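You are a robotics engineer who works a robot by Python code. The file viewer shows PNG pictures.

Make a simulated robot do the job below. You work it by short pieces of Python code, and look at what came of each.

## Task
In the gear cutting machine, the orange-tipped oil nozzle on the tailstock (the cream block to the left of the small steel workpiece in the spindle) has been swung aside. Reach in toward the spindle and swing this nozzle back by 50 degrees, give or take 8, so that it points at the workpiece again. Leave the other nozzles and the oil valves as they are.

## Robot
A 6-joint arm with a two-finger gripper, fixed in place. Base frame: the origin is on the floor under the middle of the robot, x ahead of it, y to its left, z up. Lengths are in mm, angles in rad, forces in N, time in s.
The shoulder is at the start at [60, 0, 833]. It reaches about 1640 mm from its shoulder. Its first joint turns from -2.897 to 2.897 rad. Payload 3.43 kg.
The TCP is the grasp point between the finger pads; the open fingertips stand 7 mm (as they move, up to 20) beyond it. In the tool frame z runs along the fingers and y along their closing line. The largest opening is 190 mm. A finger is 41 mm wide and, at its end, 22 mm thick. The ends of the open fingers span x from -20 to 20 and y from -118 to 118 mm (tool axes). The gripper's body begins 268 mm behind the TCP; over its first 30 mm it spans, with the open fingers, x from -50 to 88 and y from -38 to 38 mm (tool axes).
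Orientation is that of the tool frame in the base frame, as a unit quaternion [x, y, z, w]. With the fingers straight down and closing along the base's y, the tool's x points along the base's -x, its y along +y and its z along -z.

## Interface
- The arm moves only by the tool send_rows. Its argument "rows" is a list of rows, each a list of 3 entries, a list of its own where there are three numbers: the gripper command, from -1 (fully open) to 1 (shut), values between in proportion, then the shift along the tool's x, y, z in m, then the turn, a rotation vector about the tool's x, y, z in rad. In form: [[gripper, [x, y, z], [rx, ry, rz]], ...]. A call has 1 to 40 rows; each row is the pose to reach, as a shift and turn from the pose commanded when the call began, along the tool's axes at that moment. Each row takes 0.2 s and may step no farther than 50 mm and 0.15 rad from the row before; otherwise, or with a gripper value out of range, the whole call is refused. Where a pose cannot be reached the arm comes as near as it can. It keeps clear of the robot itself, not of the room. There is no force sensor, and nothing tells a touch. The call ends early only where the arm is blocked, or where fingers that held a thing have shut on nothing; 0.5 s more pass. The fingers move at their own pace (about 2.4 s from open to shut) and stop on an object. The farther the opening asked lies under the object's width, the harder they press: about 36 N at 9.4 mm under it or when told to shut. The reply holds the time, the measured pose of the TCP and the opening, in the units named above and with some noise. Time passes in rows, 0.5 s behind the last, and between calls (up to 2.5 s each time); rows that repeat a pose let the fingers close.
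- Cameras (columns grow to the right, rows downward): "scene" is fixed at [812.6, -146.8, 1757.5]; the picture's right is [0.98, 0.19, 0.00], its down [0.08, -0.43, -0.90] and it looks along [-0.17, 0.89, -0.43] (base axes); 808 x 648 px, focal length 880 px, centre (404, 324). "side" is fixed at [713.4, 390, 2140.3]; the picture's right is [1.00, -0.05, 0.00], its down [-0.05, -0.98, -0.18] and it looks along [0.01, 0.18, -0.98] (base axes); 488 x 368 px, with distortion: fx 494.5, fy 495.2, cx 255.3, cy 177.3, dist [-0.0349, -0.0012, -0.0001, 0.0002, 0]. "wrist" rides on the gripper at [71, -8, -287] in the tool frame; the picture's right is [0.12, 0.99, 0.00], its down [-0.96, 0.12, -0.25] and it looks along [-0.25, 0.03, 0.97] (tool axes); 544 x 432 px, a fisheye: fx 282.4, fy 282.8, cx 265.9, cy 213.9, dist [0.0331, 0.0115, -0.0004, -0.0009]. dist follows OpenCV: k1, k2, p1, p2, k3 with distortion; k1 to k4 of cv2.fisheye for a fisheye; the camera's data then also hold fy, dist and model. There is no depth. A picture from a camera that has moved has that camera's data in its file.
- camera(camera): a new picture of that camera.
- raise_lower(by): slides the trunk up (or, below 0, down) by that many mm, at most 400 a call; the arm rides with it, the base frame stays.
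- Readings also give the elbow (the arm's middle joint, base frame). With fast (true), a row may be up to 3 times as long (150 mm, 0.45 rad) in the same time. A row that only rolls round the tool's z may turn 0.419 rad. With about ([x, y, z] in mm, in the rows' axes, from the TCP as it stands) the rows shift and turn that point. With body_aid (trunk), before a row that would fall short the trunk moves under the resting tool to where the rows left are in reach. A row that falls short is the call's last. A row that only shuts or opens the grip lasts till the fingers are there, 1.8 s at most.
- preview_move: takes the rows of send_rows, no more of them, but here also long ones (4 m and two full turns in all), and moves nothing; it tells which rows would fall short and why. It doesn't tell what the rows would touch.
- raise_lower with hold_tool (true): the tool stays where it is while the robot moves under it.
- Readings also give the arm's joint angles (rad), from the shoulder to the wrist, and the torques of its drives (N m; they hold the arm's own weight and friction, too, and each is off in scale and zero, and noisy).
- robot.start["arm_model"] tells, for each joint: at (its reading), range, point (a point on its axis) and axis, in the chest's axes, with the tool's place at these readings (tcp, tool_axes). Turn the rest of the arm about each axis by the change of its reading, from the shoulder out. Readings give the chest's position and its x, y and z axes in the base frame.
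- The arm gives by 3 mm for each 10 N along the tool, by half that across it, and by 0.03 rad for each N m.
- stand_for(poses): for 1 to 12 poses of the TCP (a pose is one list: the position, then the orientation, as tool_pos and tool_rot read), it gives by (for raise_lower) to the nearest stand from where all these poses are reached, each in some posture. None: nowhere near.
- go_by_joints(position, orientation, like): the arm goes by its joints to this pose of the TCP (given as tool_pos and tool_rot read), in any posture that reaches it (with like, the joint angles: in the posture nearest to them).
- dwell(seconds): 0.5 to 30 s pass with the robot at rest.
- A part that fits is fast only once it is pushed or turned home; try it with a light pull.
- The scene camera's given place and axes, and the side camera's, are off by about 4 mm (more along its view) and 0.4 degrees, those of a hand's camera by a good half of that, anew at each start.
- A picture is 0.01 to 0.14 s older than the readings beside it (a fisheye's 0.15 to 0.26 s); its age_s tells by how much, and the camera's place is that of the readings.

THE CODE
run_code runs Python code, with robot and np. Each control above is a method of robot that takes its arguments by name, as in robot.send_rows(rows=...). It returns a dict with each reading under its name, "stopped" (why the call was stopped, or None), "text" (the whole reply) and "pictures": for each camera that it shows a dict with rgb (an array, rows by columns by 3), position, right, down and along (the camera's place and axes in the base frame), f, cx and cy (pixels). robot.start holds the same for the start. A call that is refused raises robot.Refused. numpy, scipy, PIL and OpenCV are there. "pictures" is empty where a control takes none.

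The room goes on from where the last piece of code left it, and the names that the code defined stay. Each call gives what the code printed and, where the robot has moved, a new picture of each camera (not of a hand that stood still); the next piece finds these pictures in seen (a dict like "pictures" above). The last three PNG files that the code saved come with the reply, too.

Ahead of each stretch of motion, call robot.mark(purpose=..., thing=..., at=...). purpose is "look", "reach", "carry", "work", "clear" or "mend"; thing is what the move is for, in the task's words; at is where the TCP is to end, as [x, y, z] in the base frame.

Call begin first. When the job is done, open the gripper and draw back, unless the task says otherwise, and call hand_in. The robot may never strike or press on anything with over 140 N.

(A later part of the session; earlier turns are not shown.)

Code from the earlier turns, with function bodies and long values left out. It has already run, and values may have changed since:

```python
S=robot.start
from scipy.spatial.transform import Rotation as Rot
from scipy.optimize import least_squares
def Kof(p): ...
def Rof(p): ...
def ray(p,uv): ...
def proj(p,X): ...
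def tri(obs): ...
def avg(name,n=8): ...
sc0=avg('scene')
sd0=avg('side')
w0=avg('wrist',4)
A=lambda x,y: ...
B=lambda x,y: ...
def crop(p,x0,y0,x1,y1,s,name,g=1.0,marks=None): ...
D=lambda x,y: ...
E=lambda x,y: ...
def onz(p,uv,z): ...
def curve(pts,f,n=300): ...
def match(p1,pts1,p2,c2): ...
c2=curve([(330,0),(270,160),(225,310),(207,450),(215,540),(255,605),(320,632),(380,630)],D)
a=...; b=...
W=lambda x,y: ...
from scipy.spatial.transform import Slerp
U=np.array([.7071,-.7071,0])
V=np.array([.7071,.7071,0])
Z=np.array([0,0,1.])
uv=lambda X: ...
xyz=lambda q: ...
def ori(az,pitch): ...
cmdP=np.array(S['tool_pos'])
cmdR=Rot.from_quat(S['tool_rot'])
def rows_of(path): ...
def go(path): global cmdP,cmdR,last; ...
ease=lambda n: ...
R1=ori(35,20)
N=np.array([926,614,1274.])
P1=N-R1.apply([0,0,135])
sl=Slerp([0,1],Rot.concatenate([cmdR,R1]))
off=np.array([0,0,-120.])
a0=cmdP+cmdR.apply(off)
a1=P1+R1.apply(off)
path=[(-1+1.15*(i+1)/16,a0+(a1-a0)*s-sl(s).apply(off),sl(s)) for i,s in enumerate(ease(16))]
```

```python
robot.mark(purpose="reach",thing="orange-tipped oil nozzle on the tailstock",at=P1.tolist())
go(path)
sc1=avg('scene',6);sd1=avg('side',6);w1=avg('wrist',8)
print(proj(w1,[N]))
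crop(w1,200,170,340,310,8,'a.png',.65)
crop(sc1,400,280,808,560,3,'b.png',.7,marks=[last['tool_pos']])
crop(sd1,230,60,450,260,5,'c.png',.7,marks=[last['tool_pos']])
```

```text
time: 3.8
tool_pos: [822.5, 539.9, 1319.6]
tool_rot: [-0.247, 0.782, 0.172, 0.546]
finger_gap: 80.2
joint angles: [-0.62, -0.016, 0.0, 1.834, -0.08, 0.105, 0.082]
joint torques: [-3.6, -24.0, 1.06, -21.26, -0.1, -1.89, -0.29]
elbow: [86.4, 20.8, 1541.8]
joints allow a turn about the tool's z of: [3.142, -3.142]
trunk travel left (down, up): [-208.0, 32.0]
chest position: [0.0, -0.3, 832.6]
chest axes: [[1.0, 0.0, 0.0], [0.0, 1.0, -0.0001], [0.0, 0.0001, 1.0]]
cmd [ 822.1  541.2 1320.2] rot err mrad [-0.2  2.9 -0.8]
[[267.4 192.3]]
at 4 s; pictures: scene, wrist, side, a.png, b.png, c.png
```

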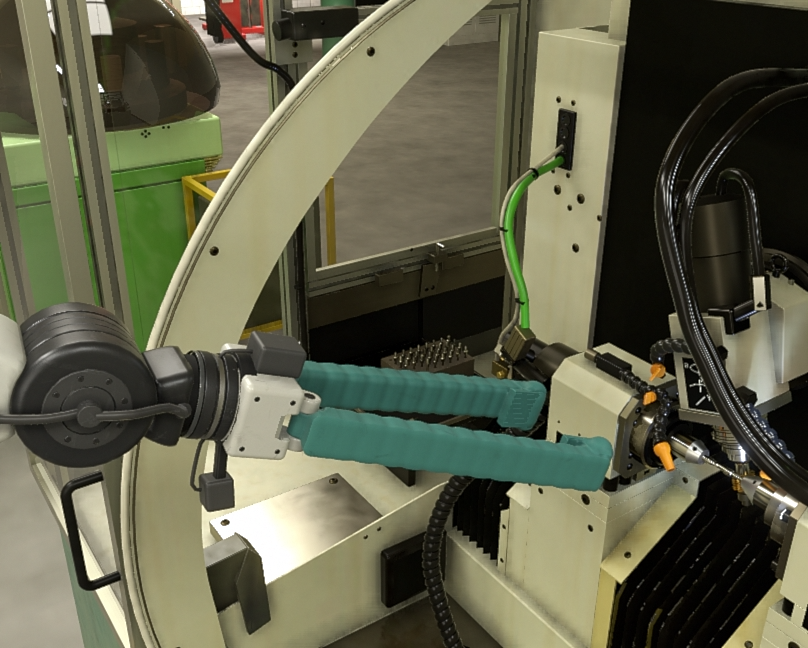

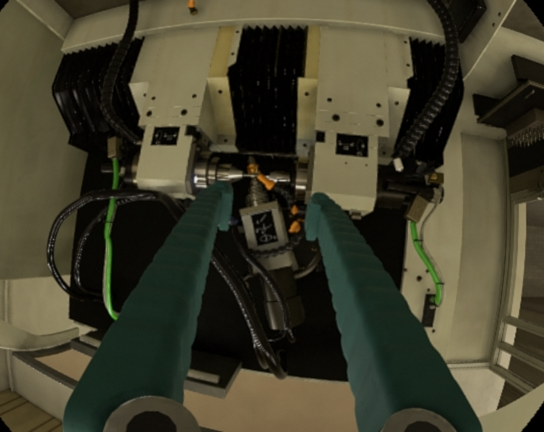

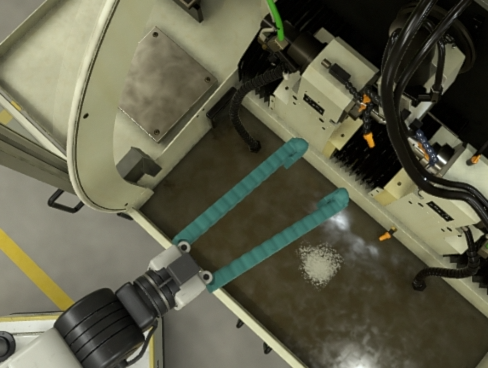

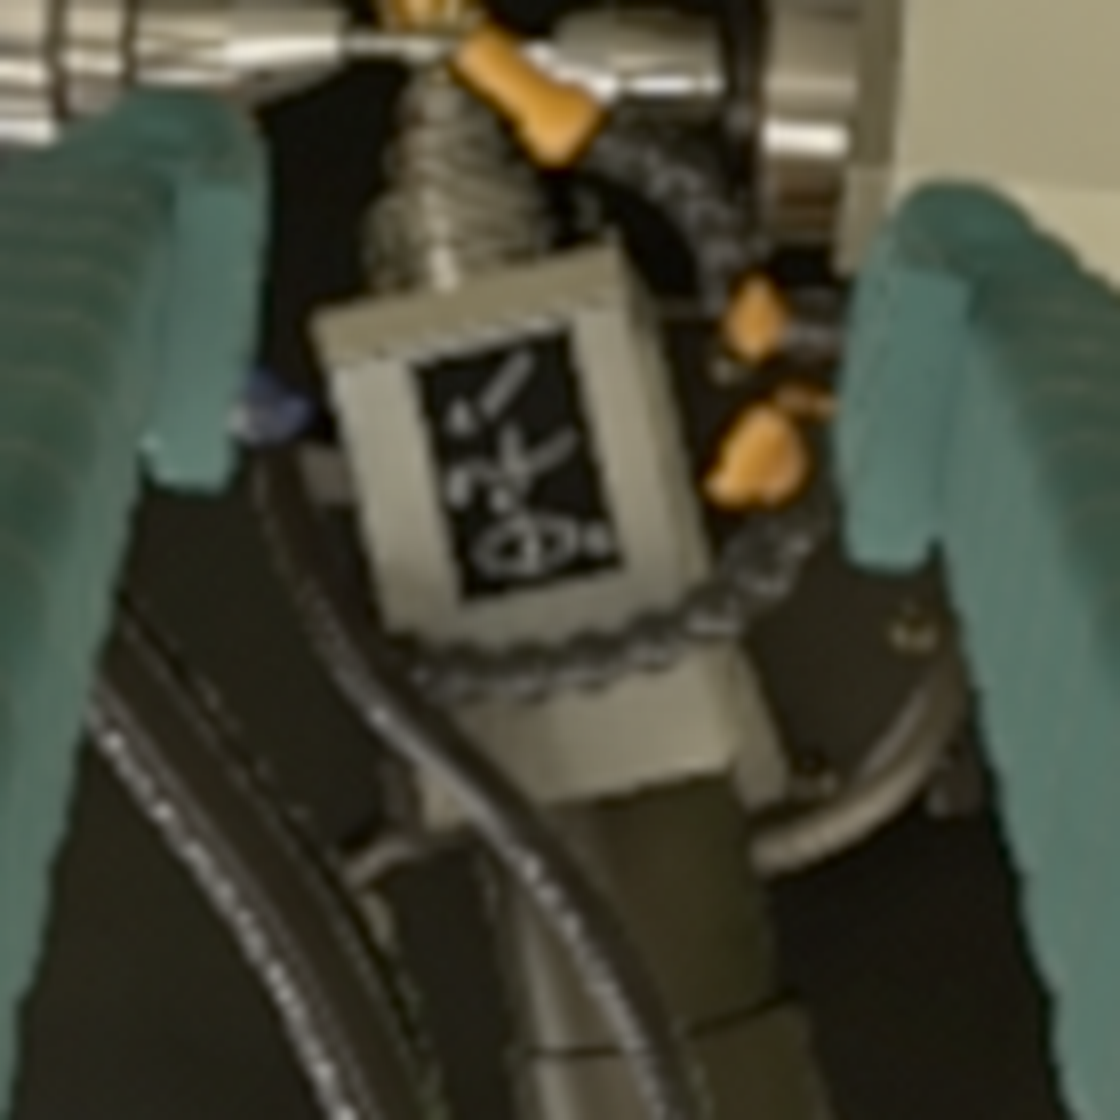

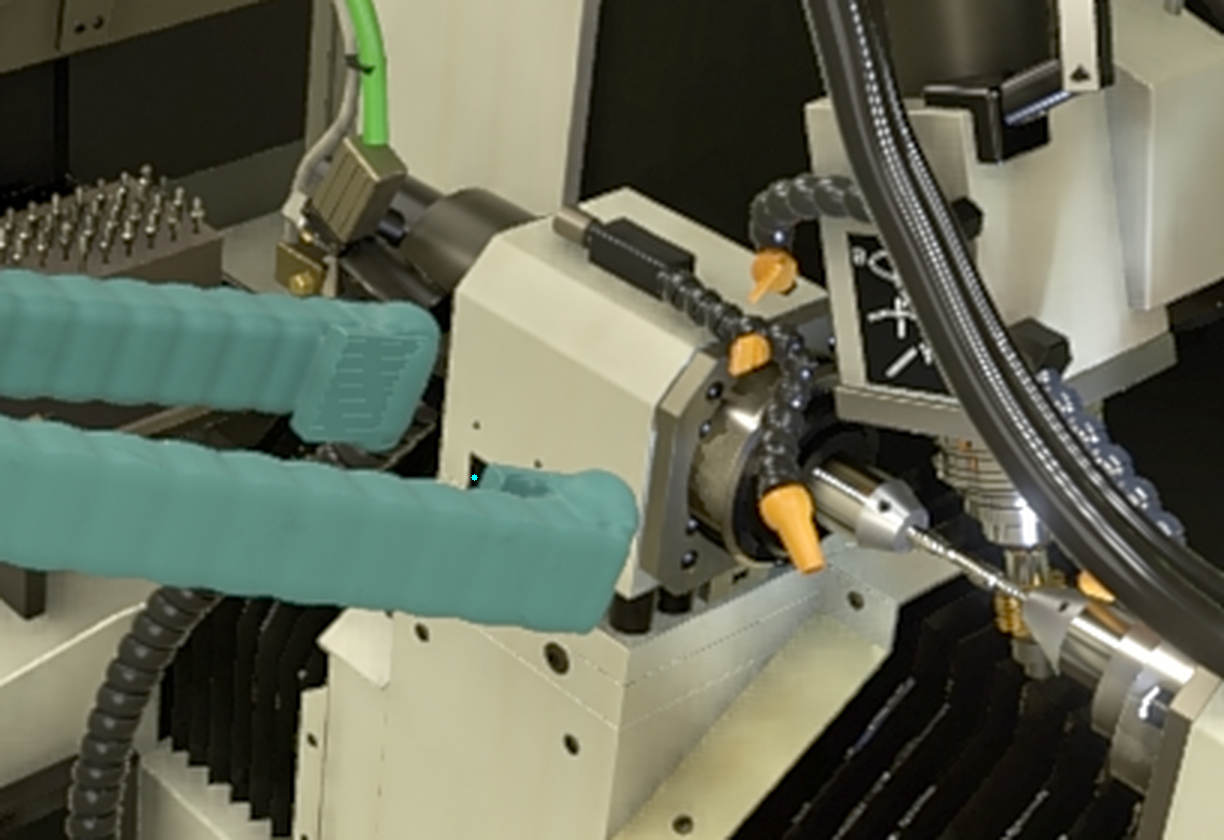

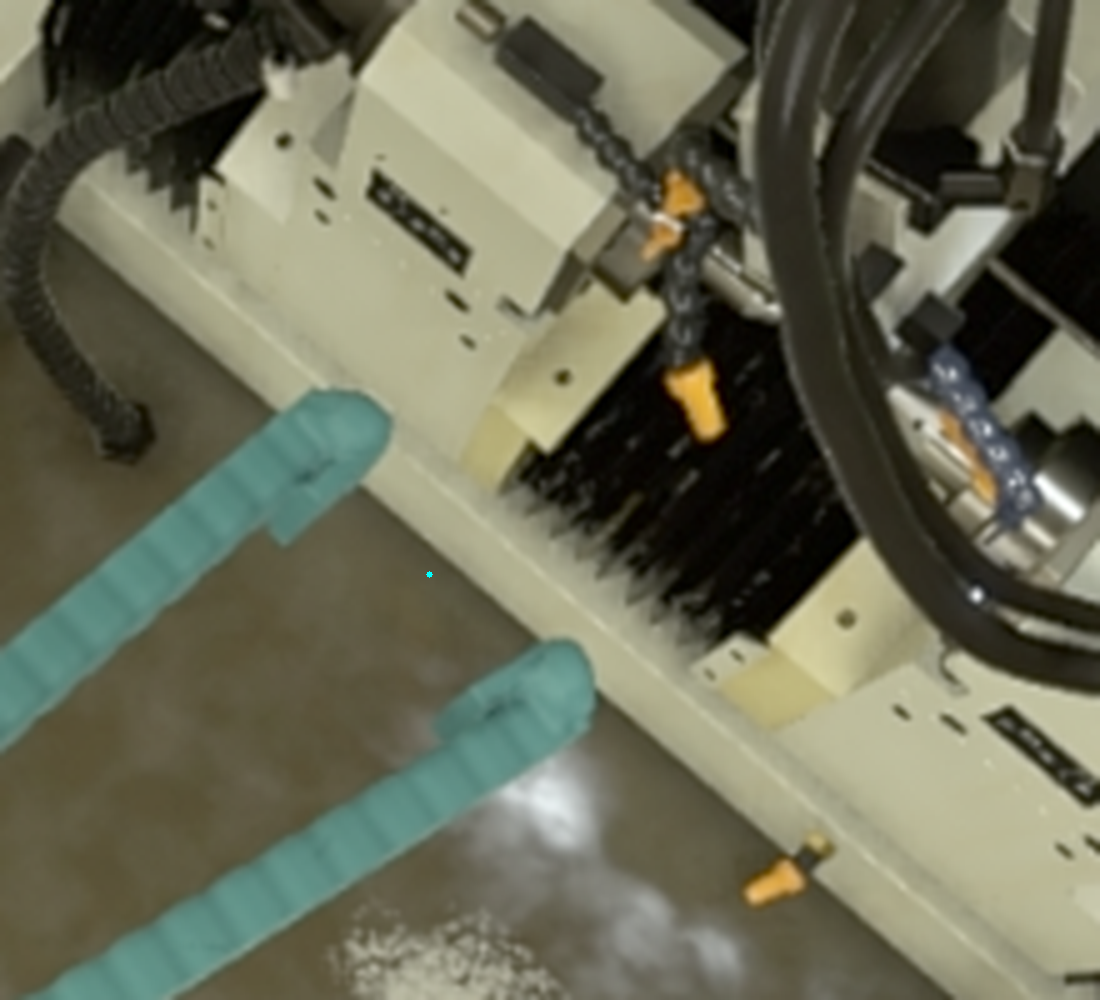

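```python
crop(w1,210,90,400,260,7,'a.png',.65)
crop(sc1,480,350,680,570,6,'b.png',.7)
crop(sd1,260,80,400,220,9,'c.png',.7)
```

```text
at 4 s; pictures: a.png, b.png, c.png
```

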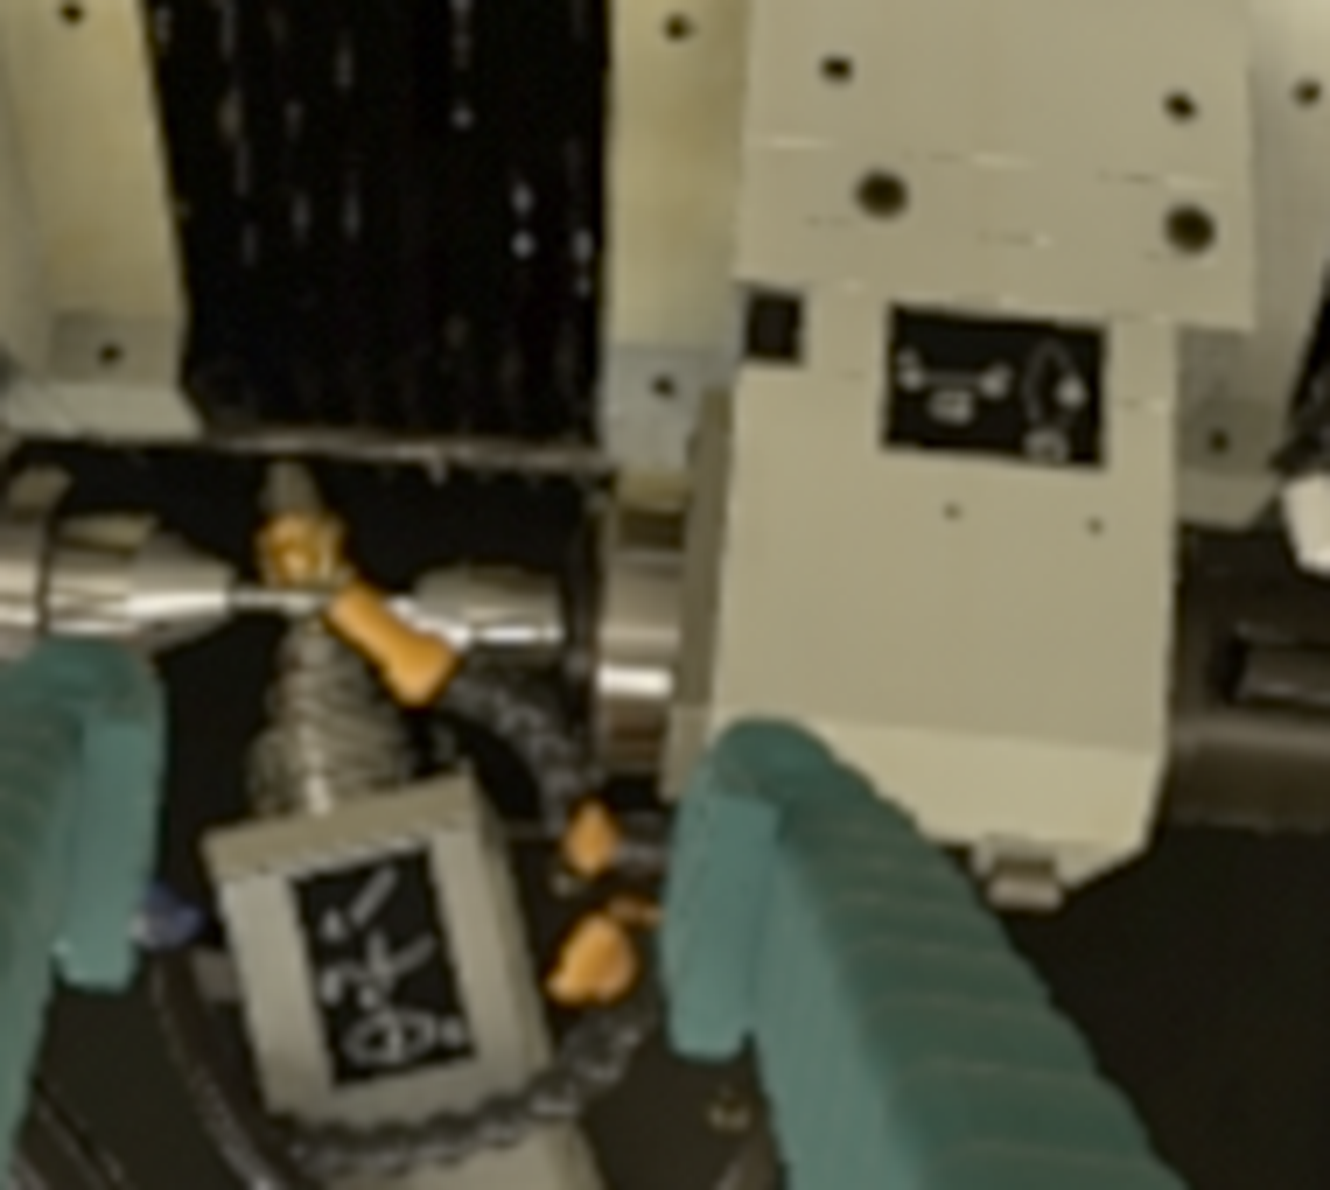

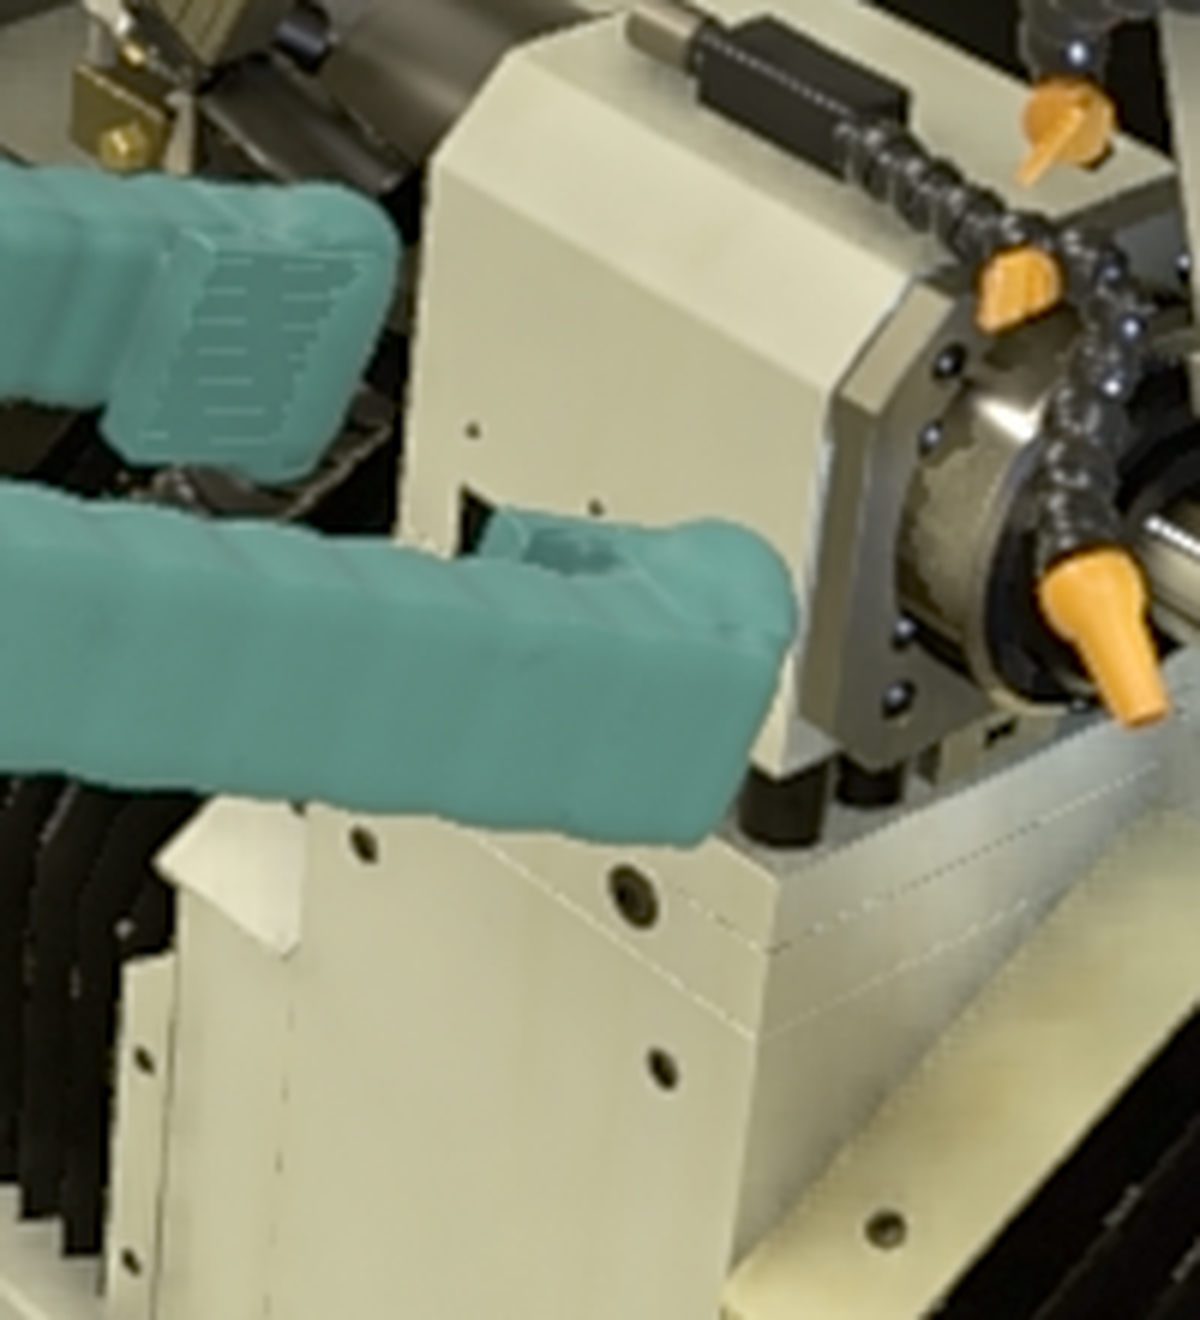

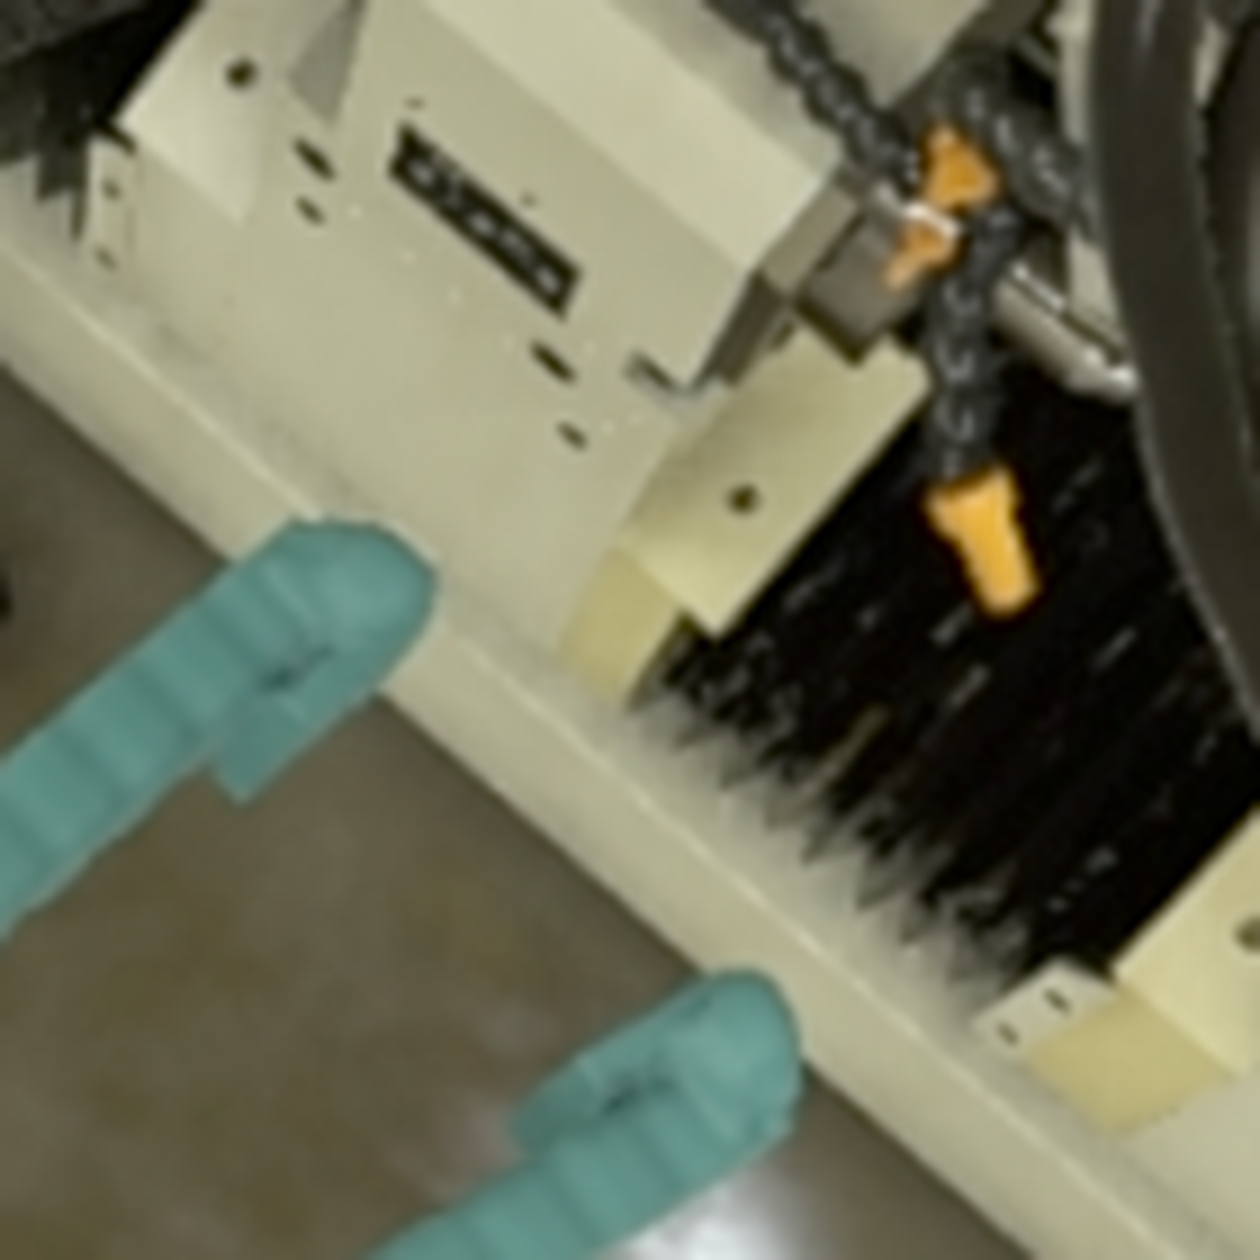

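```python
mk=lambda x0,y0,s:(lambda x,y:(x0+x/s-.5,y0+y/s-.5))
Wc=mk(210,90,7);Sc=mk(480,350,6);Dc=mk(260,80,9);S10=mk(610,360,10);D13=mk(335,70,13);S3=mk(400,280,3);D5=mk(230,60,5)
cams={'sc':sc0,'sd':sd0,'w0':w0,'w1':w1}
L={
'h1':{'sc':Sc(633,896),'sd':Dc(552,363),'w1':Wc(881,194),'w0':W(884,152)},
'h2':{'sc':Sc(662,1069),'sd':Dc(571,435),'w1':Wc(836,68),'w0':W(825,104)},
'h3':{'sc':Sc(363,845),'sd':Dc(309,210),'w1':Wc(1180,105)},
'h4':{'sd':Dc(314,160),'w1':Wc(1189,229)},
'h5':{'sc':Sc(885,1229),'sd':Dc(742,498),'w1':Wc(677,27),'w0':W(740,158)},
'h6':{'sc':Sc(472,430),'sd':Dc(414,103),'w1':Wc(1095,526)},
'h7':{'sc':Sc(595,507),'sd':Dc(528,199),'w1':Wc(952,511)},
'h8':{'sd':Dc(240,73),'w1':Wc(1307,92)},
'h9':{'sc':A(626,850),'w1':Wc(663,385)},
'h10':{'sd':B(595,862),'w1':Wc(70,13),'w0':W(360,371)},
'lab':{'sc':A(612,236),'w1':Wc(478,1055)},
'arc':{'sc':(214,251),'sd':D(258,347),'w0':D(1480,800)},
'tip':{'sc':S10(612,1095),'sd':D13(490,1000),'w1':Wc(343,600),'w0':W(632,580)},
'nb':{'sc':S10(520,875),'sd':D13(425,835),'w1':Wc(433,677),'w0':W(725,590)},
}
def adj(p,d):
    q=dict(p);R=Rof(p);q['position']=np.array(p['position'])+R.T@d[:3];R2=(R.T@Rot.from_rotvec(d[3:]).as_matrix()).T
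    q['right'],q['down'],q['along']=R2;return q
keys=list(L)
X0=np.array([tri([(cams[c],u) for c,u in L[k].items()])[0] for k in keys])
sig=np.r_[[3,3,6,.005,.005,.005]*2,[2,2,3,.003,.003,.003]]
def cs(x): return {c:adj(p,x[{'sc':0,'sd':6}.get(c,12):][:6]) for c,p in cams.items()}
def res(x):
    C=cs(x);X=x[18:].reshape(-1,3);r=[x[:18]/sig]
    for k,P in zip(keys,X):
        for c,u in L[k].items(): r.append((proj(C[c],P)[0]-u)/((.7 if k in('tip','nb','arc','lab') else .3)*(2 if c=='w0' else 1)))
    return np.concatenate(r)
o=least_squares(res,np.r_[np.zeros(18),X0.ravel()],x_scale=np.r_[sig,np.ones(X0.size)])
cal=o.x[:18];print(o.cost,len(o.fun),cal/sig);C=cs(o.x)
for k,P in zip(keys,o.x[18:].reshape(-1,3)): print(k,P,uv(P))
def T(**kw):
    X,e=tri([(C[c],u) for c,u in kw.items()]);return uv(X),e
print('valve',T(sc=S10(400,375),sd=D13(355,490),w1=Wc(591,838)))
print('valve2',T(sc=S10(480,105),sd=D13(410,380),w1=Wc(598,958)))
print('head',T(sc=S10(690,488),w1=Wc(475,815)),T(sc=S10(692,595),w1=Wc(465,772)))
print('work L',T(sc=A(718,735),w1=Wc(385,608)),'R',T(sc=A(912,852),w1=Wc(232,592)))
print('hose',T(sc=S10(500,760),sd=D13(410,740)),T(sc=S10(510,590),sd=D13(420,560)),T(sc=S10(555,440),sd=D13(460,480)),T(sc=S10(500,320),sd=D13(455,430)),T(sc=S10(130,150),sd=D13(155,180)),T(sc=S10(320,270),sd=D13(300,345)))
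print('fingertop',[Rot.from_quat(last['tool_rot']).inv().apply(xyz(T(sc=a,sd=b)[0])-last['tool_pos']) for a,b in [(Sc(325,215),Dc(365,585)),(Sc(725,575),Dc(740,1040))]])
```

```text
7.603033083119631 104 [ 0.2  0.4 -0.6 -1.3  0.8  0.   0.1 -0.7  0.3  0.   0.   0.6 -0.2  0.3
  0.5 -0.4  0.1  0.4]
h1 [ 867.2  690.9 1136.9] [ 124.7 1101.8 1136.9]
h2 [ 875.7  682.6 1103.6] [ 136.6 1101.9 1103.6]
h3 [ 816.   742.3 1104. ] [  52.1 1101.9 1104. ]
h4 [ 814.7  743.3 1137.3] [  50.5 1101.7 1137.3]
h5 [ 919.5  670.2 1082. ] [ 176.3 1124.1 1082. ]
h6 [ 829.8  728.3 1213.8] [  71.8 1101.7 1213.8]
h7 [ 853.2  705.1 1213.9] [ 104.7 1101.9 1213.9]
h8 [ 803.5  786.3 1082. ] [  12.2 1124.1 1082. ]
h9 [ 979.4  731.6 1149.9] [ 175.3 1209.8 1149.9]
h10 [1033.8  555.9 1082.8] [ 338.  1124.1 1082.8]
lab [ 943.4  659.4 1345.2] [ 200.8 1133.3 1345.2]
arc [ 473.2  628.  1435.3] [-109.5  778.6 1435.3]
tip [ 940.5  602.6 1249.5] [ 238.9 1091.1 1249.5]
nb [ 931.4  623.  1261.7] [ 218.1 1099.1 1261.7]
valve (array([ 179.8, 1119. , 1293.3]), [0.2, 0.2, 0.2])
valve2 (array([ 176.8, 1126.8, 1320.2]), [2.2, 1.7, 1.4])
head (array([ 207.7, 1131.8, 1289.1]), [0.5, 0.5]) (array([ 211.1, 1129.9, 1279.2]), [0.2, 0.2])
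work L (array([ 236.2, 1146.2, 1239. ]), [2.1, 2.1]) R (array([ 278.3, 1153.4, 1234.5]), [0.3, 0.3])
hose (array([ 207.9, 1106.8, 1266.2]), [0.3, 0.3]) (array([ 192.1, 1125.8, 1271.5]), [0.1, 0.1]) (array([ 189.5, 1132.8, 1285.9]), [0.1, 0.1]) (array([ 183.8, 1131.4, 1298.2]), [1.7, 1.7]) (array([ 129.8, 1134.5, 1292.1]), [1.0, 1.0]) (array([ 160.6, 1129.3, 1293.5]), [0.5, 0.5])
fingertop [array([-19.2,  54.5,   4.4]), array([-17. , -53.6,   5.6])]
at 4 s; pictures: none, as the robot has not moved
```

```python
am=S['arm_model']
def fk(q):
    P=np.array(am['tcp']);R=Rot.from_matrix(np.array(am['tool_axes']).T)
    for i in [6,5,4,3,1,0]:
        r=Rot.from_rotvec(np.array(am['axis'][i])*(q[i]-am['at'][i]));c=np.array(am['point'][i]);P=c+r.apply(P-c);R=r*R
    return P+[0,0,832.6],R
def ik(P,R,q0):
    f=lambda q:np.r_[fk(q)[0]-P,300*(fk(q)[1].inv()*R).as_rotvec(),.5*(q-np.array(q0))]
    return least_squares(f,q0).x
piv=np.array([186,1132,0.]);tip0=np.array([238.9,1091.1,1249.5]);nb0=np.array([218.1,1099.1,1261.7])
sph=[(nb0+(tip0-nb0)*.1,8),(nb0+(tip0-nb0)*.5,5.3),(nb0+(tip0-nb0)*.9,4.5),(np.array([209,1106.5,1266.5]),7.5),(np.array([201,1115,1273.]),7.5)]
rz=lambda X,a,p=None:(piv if p is None else p)+Rot.from_rotvec([0,0,np.radians(a)]).apply(X-(piv if p is None else p))
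def gap(P,R,X,r):
    t=R.inv().apply(xyz(X)-P);out=[]
    for y in(12,-12):
        d=np.hypot(t[1]-y,max(t[2]-8.5,0))-11.5;e=abs(t[0])-20
        out.append((np.hypot(max(d,0),max(e,0)) if max(d,e)>0 else max(d,e))-r)
    return out
def pushed(P,R):
    for a in np.arange(80,-30,-.5):
        g=np.array([gap(P,R,rz(X,a),r) for X,r in sph])
        if g.min()<0: return a,np.unravel_index(g.argmin(),g.shape)
R2=ori(35,25)
def pose_for(a):
    c=rz(sph[0][0],a);n=np.radians(76+a*.25)
    R=R2;nt=np.array([0,np.sin(n-np.radians(80)),np.cos(n-np.radians(80))])
    return xyz(c)-R.apply(np.array([-8,12,8.5])+19.5*nt)
q=last['joint angles']
obst={'head':[(np.array([211+s*.94,1130,1279+s*.34]),0) for s in range(0,55,3)],'valve':[(np.array([180,1113,1293.]),8)],'quill':[(np.array([u,1153,1235.]),12) for u in range(190,230,3)],'ring':[(np.array([190,1118,1240.]),0)],'thick':[(np.array([269,1095,1345.]),14),(np.array([300,1088,1325.]),14)]}
for a in [-15,-8,0,10,20,30,40,50,58]:
    P=pose_for(a);q=ik(P,R2,q)
    print(a,uv(P),pushed(P,R2),[round(x,2) for x in q.tolist()],{k:round(float(min(min(gap(P,R2,X,r)) for X,r in v))) for k,v in obst.items()})
```

```text
-15 [ 214.6 1060.8 1265. ] (np.float64(-15.0), (np.int64(0), np.int64(0))) [-0.62, 0.15, -0.0, 1.69, -0.06, 0.18, 0.06] {'head': 41, 'valve': 28, 'quill': 63, 'ring': 42, 'thick': 61}
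-8 [ 220.  1063.9 1265. ] (np.float64(-8.0), (np.int64(0), np.int64(0))) [-0.62, 0.15, -0.0, 1.68, -0.02, 0.18, 0.02] {'head': 38, 'valve': 28, 'quill': 60, 'ring': 41, 'thick': 58}
0 [ 225.7 1068.2 1265. ] (np.float64(0.0), (np.int64(0), np.int64(0))) [-0.61, 0.16, -0.0, 1.67, 0.02, 0.18, -0.02] {'head': 34, 'valve': 29, 'quill': 56, 'ring': 40, 'thick': 53}
10 [ 231.8 1074.4 1265.1] (np.float64(9.5), (np.int64(0), np.int64(0))) [-0.6, 0.17, -0.0, 1.66, 0.05, 0.18, -0.06] {'head': 28, 'valve': 31, 'quill': 50, 'ring': 39, 'thick': 47}
20 [ 236.8 1081.5 1265.1] (np.float64(20.0), (np.int64(0), np.int64(0))) [-0.6, 0.18, -0.0, 1.64, 0.08, 0.19, -0.08] {'head': 22, 'valve': 32, 'quill': 44, 'ring': 37, 'thick': 42}
30 [ 240.4 1089.3 1265. ] (np.float64(30.0), (np.int64(0), np.int64(0))) [-0.59, 0.19, -0.0, 1.62, 0.09, 0.19, -0.1] {'head': 16, 'valve': 34, 'quill': 37, 'ring': 36, 'thick': 38}
40 [ 242.7 1097.5 1265. ] (np.float64(40.0), (np.int64(0), np.int64(0))) [-0.59, 0.2, -0.0, 1.61, 0.09, 0.2, -0.1] {'head': 10, 'valve': 34, 'quill': 29, 'ring': 34, 'thick': 35}
50 [ 243.5 1105.8 1265. ] (np.float64(49.5), (np.int64(0), np.int64(0))) [-0.59, 0.21, -0.0, 1.59, 0.08, 0.2, -0.09] {'head': 5, 'valve': 32, 'quill': 22, 'ring': 32, 'thick': 33}
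58 [ 243.1 1112.4 1264.9] (np.float64(59.0), (np.int64(3), np.int64(0))) [-0.59, 0.22, -0.0, 1.58, 0.07, 0.2, -0.08] {'head': 2, 'valve': 31, 'quill': 16, 'ring': 30, 'thick': 33}
at 4 s; pictures: none, as the robot has not moved
```

```python
def pose_for(a):
    c=rz(sph[0][0],a);n=np.radians(76+a*.25)
    nt=np.array([0,np.sin(n-np.radians(80)),np.cos(n-np.radians(80))])
    return xyz(c)-R2.apply(np.array([-9.5,12,8.5])+19.5*nt)
P2=pose_for(0)-xyz([5,11,0])
sl=Slerp([0,1],Rot.concatenate([cmdR,R2]))
path=[(min(1,.15+.85*(i+1)/5),cmdP+(P2-cmdP)*s,sl(s)) for i,s in enumerate(ease(9))]
robot.mark(purpose="reach",thing="orange-tipped oil nozzle on the tailstock",at=P2.tolist())
go(path)
def look(n=6):
    sc,sd,w=adj(avg('scene',n),cal[:6]),adj(avg('side',n),cal[6:12]),adj(avg('wrist',n),cal[12:])
    R=Rot.from_quat(last['tool_rot']);m=np.array(last['tool_pos'])+R.apply([[x,y+11.5*np.sin(t),8.5+11.5*np.cos(t)] for x in(-20,) for y in(12,-12) for t in np.linspace(-1.57,1.57,7)])
    crop(sc,620,370,770,520,8,'a.png',.65,m);crop(sd,335,80,425,180,12,'b.png',.65,m);crop(w,210,150,340,280,8,'c.png',.65)
    return sc,sd,w
v2=look()
```

```text
time: 6.0
tool_pos: [904.7, 589.9, 1263.6]
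tool_rot: [-0.256, 0.805, 0.162, 0.511]
finger_gap: 0.0
joint angles: [-0.609, 0.14, 0.0, 1.693, 0.005, 0.176, -0.007]
joint torques: [-3.93, -36.42, 1.37, -22.18, -0.28, -1.86, -0.24]
elbow: [180.9, 83.2, 1527.2]
joints allow a turn about the tool's z of: [2.967, -2.967]
trunk travel left (down, up): [-208.0, 32.0]
chest position: [0.0, -0.2, 832.6]
chest axes: [[1.0, 0.0, 0.0], [0.0, 1.0, -0.0002], [0.0, 0.0002, 1.0]]
cmd [ 903.   591.1 1263.7] rot err mrad [-3.7  3.5 -2.6]
at 6 s; pictures: scene, wrist, side, a.png, b.png, c.png
```

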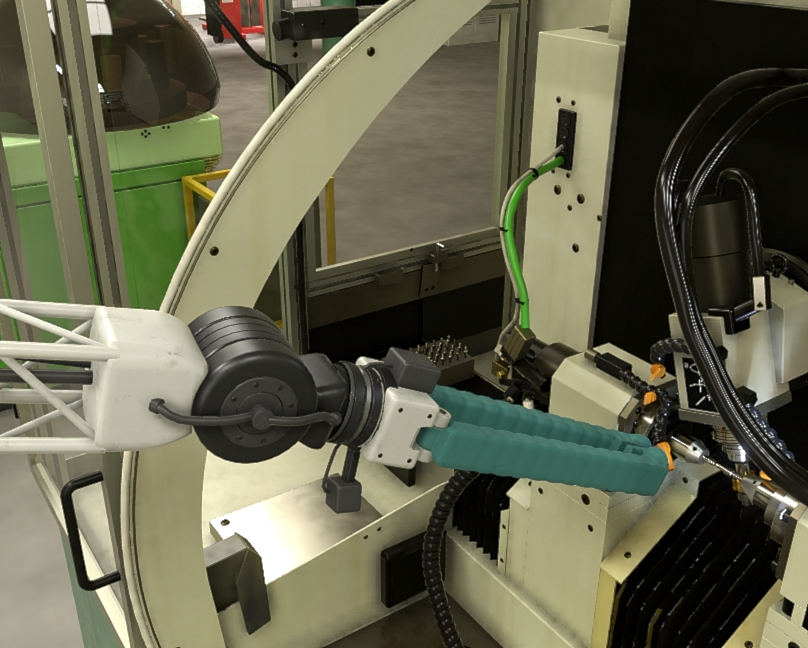

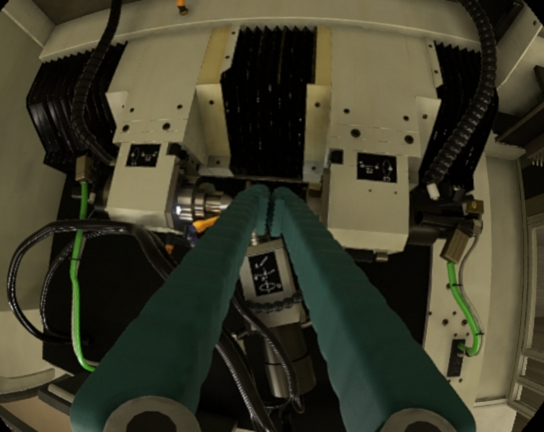

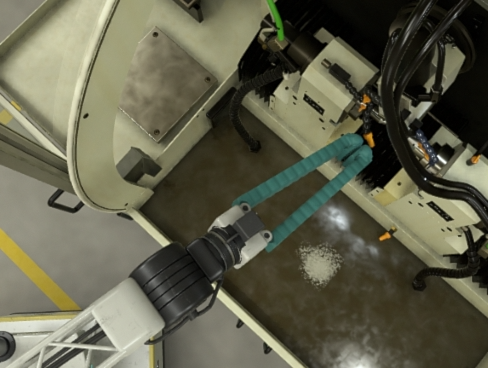

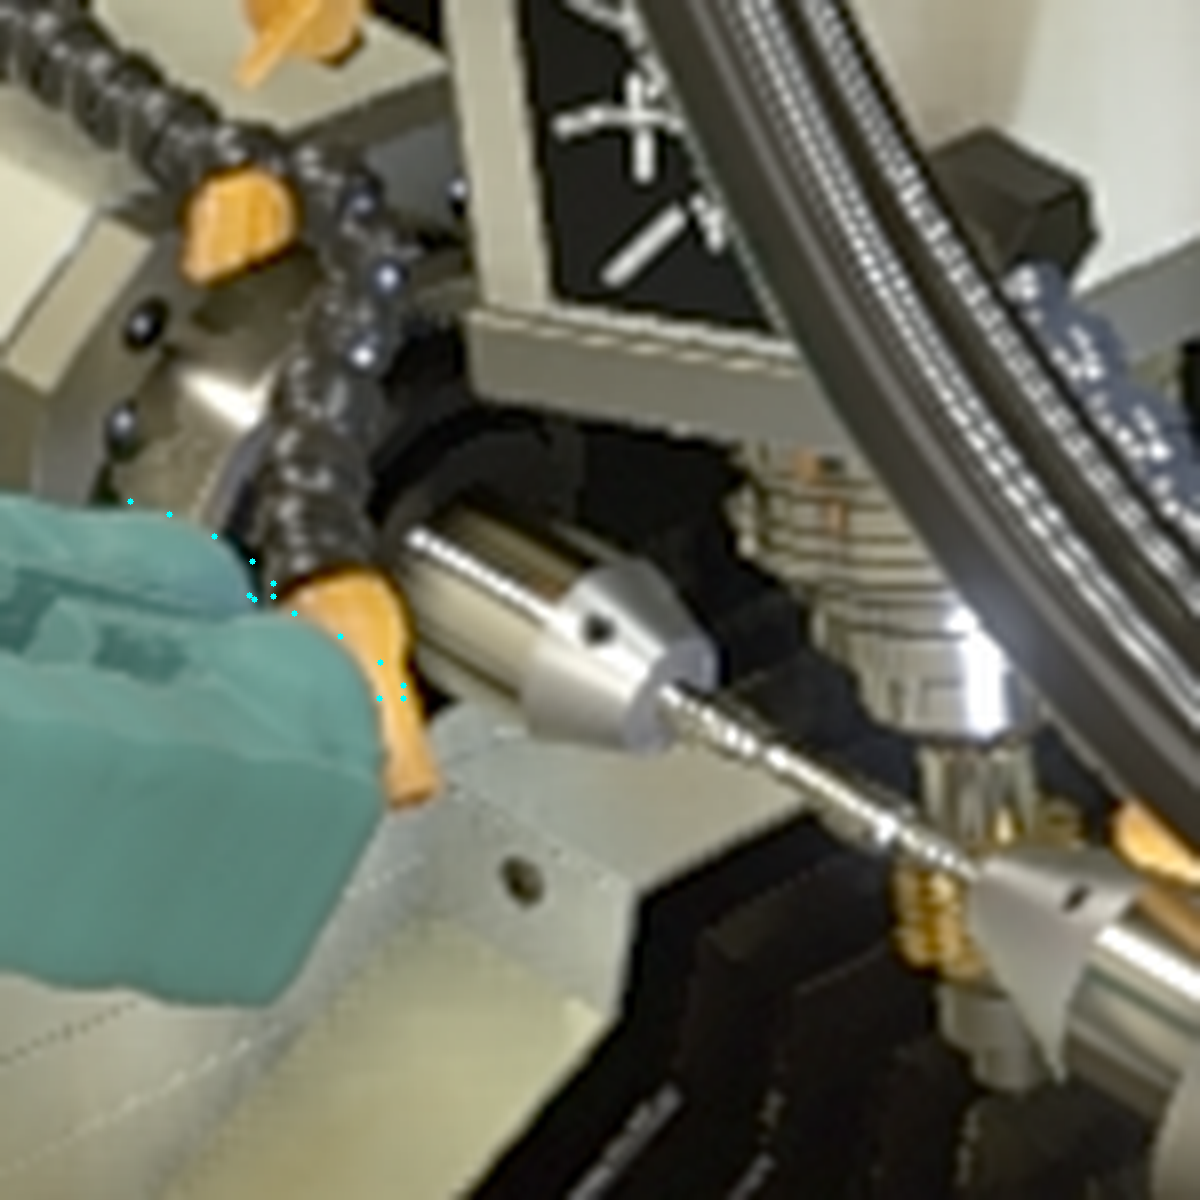

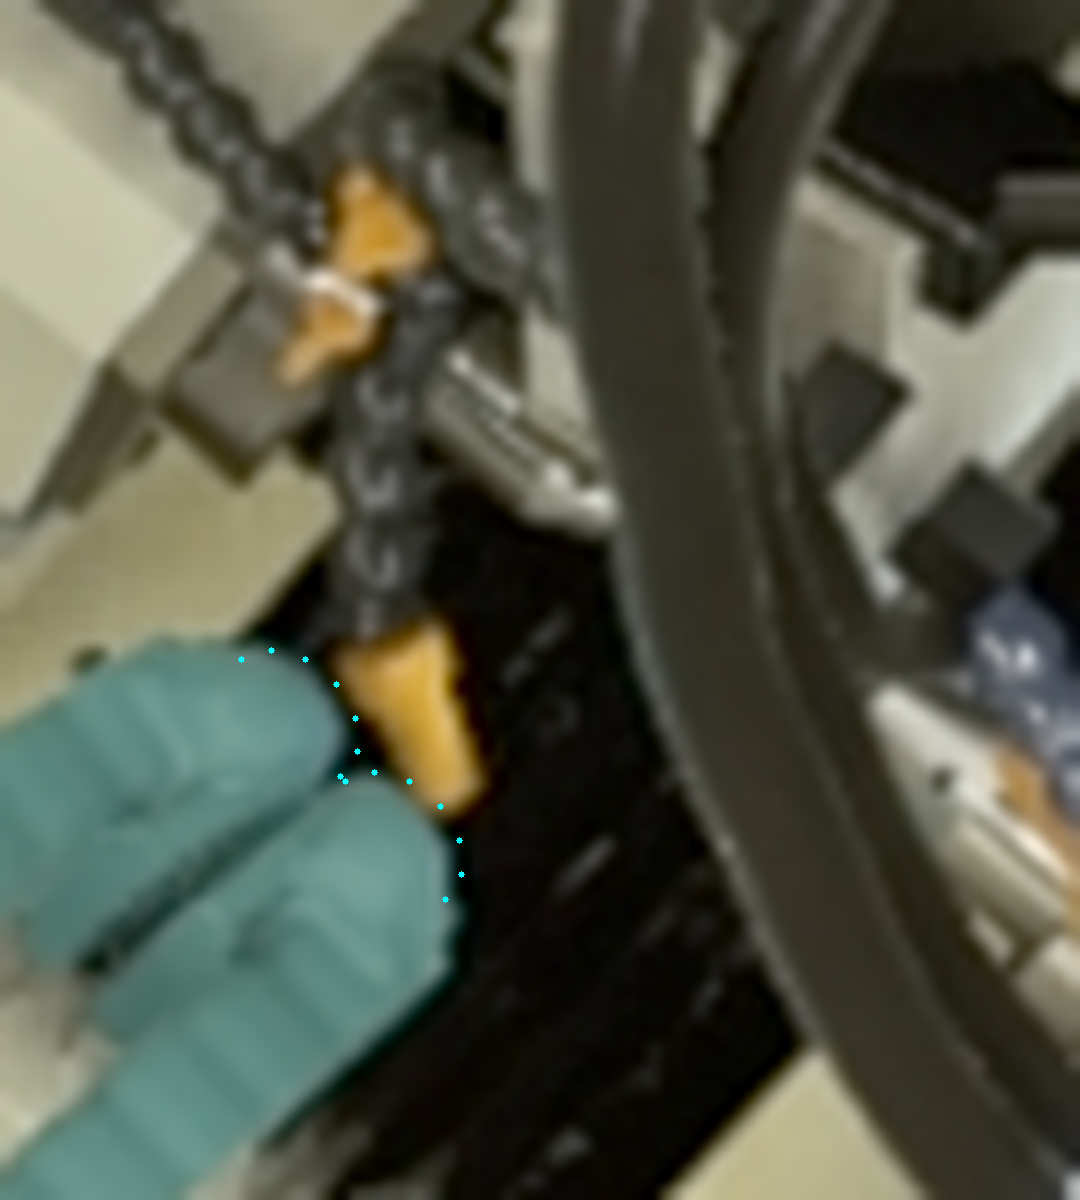

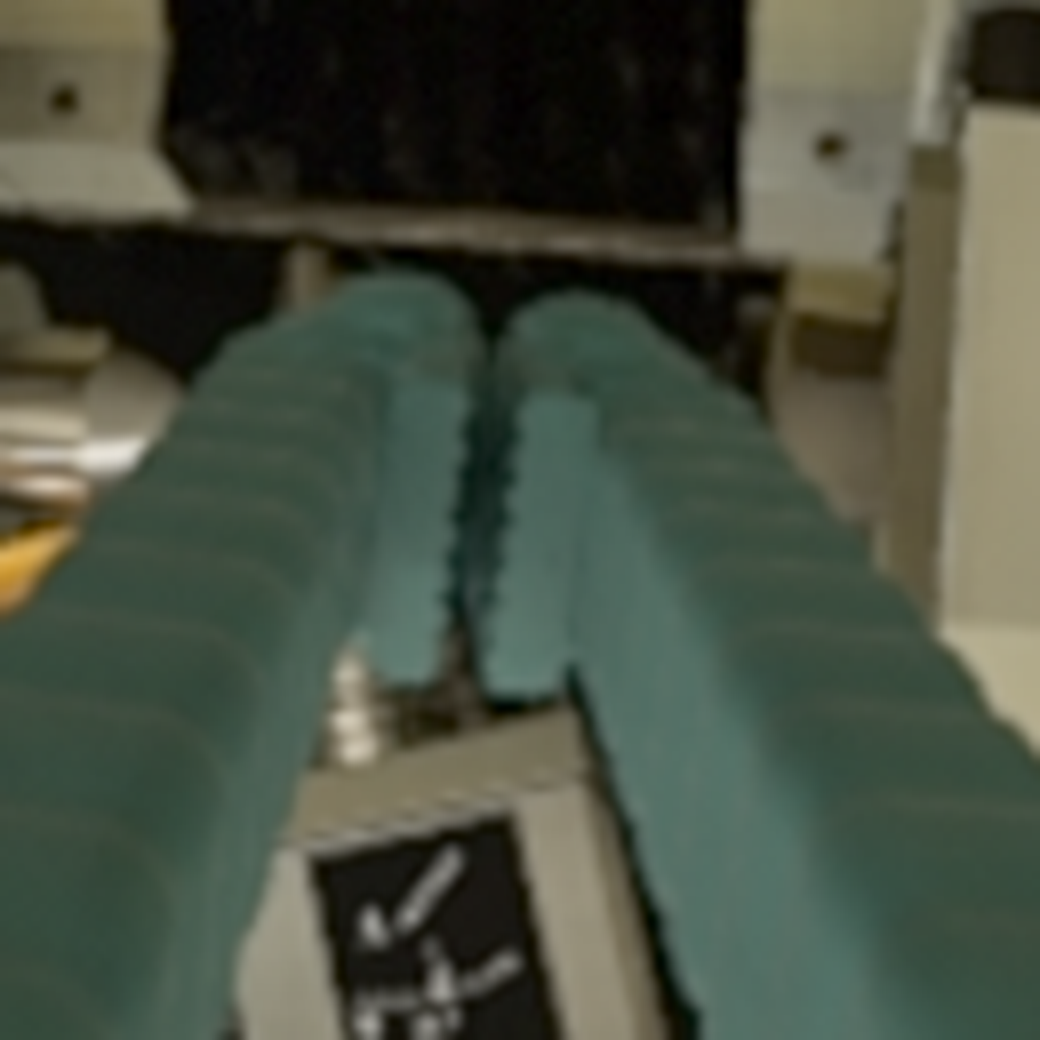

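```python
def along(pts,n):
    pts=np.array(pts);t=np.r_[0,np.cumsum(np.linalg.norm(np.diff(pts,axis=0),axis=1))]
    return [np.array([np.interp(s*t[-1],t,pts[:,k]) for k in range(3)]) for s in ease(n)]
pp=along([cmdP]+[pose_for(a)-U*1.5 for a in range(0,37,3)],12)
robot.mark(purpose="work",thing="orange-tipped oil nozzle on the tailstock",at=pp[-1].tolist())
go([(1,P,R2) for P in pp])
v3=look()
```

```text
time: 8.9
tool_pos: [943.7, 601.8, 1263.0]
tool_rot: [-0.255, 0.805, 0.161, 0.511]
finger_gap: 0.0
joint angles: [-0.592, 0.195, 0.0, 1.621, 0.094, 0.194, -0.103]
joint torques: [-3.39, -41.13, 1.15, -22.21, -0.29, -1.57, -0.24]
elbow: [209.6, 105.4, 1519.2]
joints allow a turn about the tool's z of: [3.142, -2.967]
trunk travel left (down, up): [-208.0, 32.0]
chest position: [0.1, -0.2, 832.6]
chest axes: [[1.0, 0.0001, -0.0001], [-0.0001, 1.0, -0.0002], [0.0001, 0.0002, 1.0]]
cmd [ 943.2  603.3 1263.7] rot err mrad [-1.   3.7 -2. ]
at 9 s; pictures: scene, wrist, side, a.png, b.png, c.png
```

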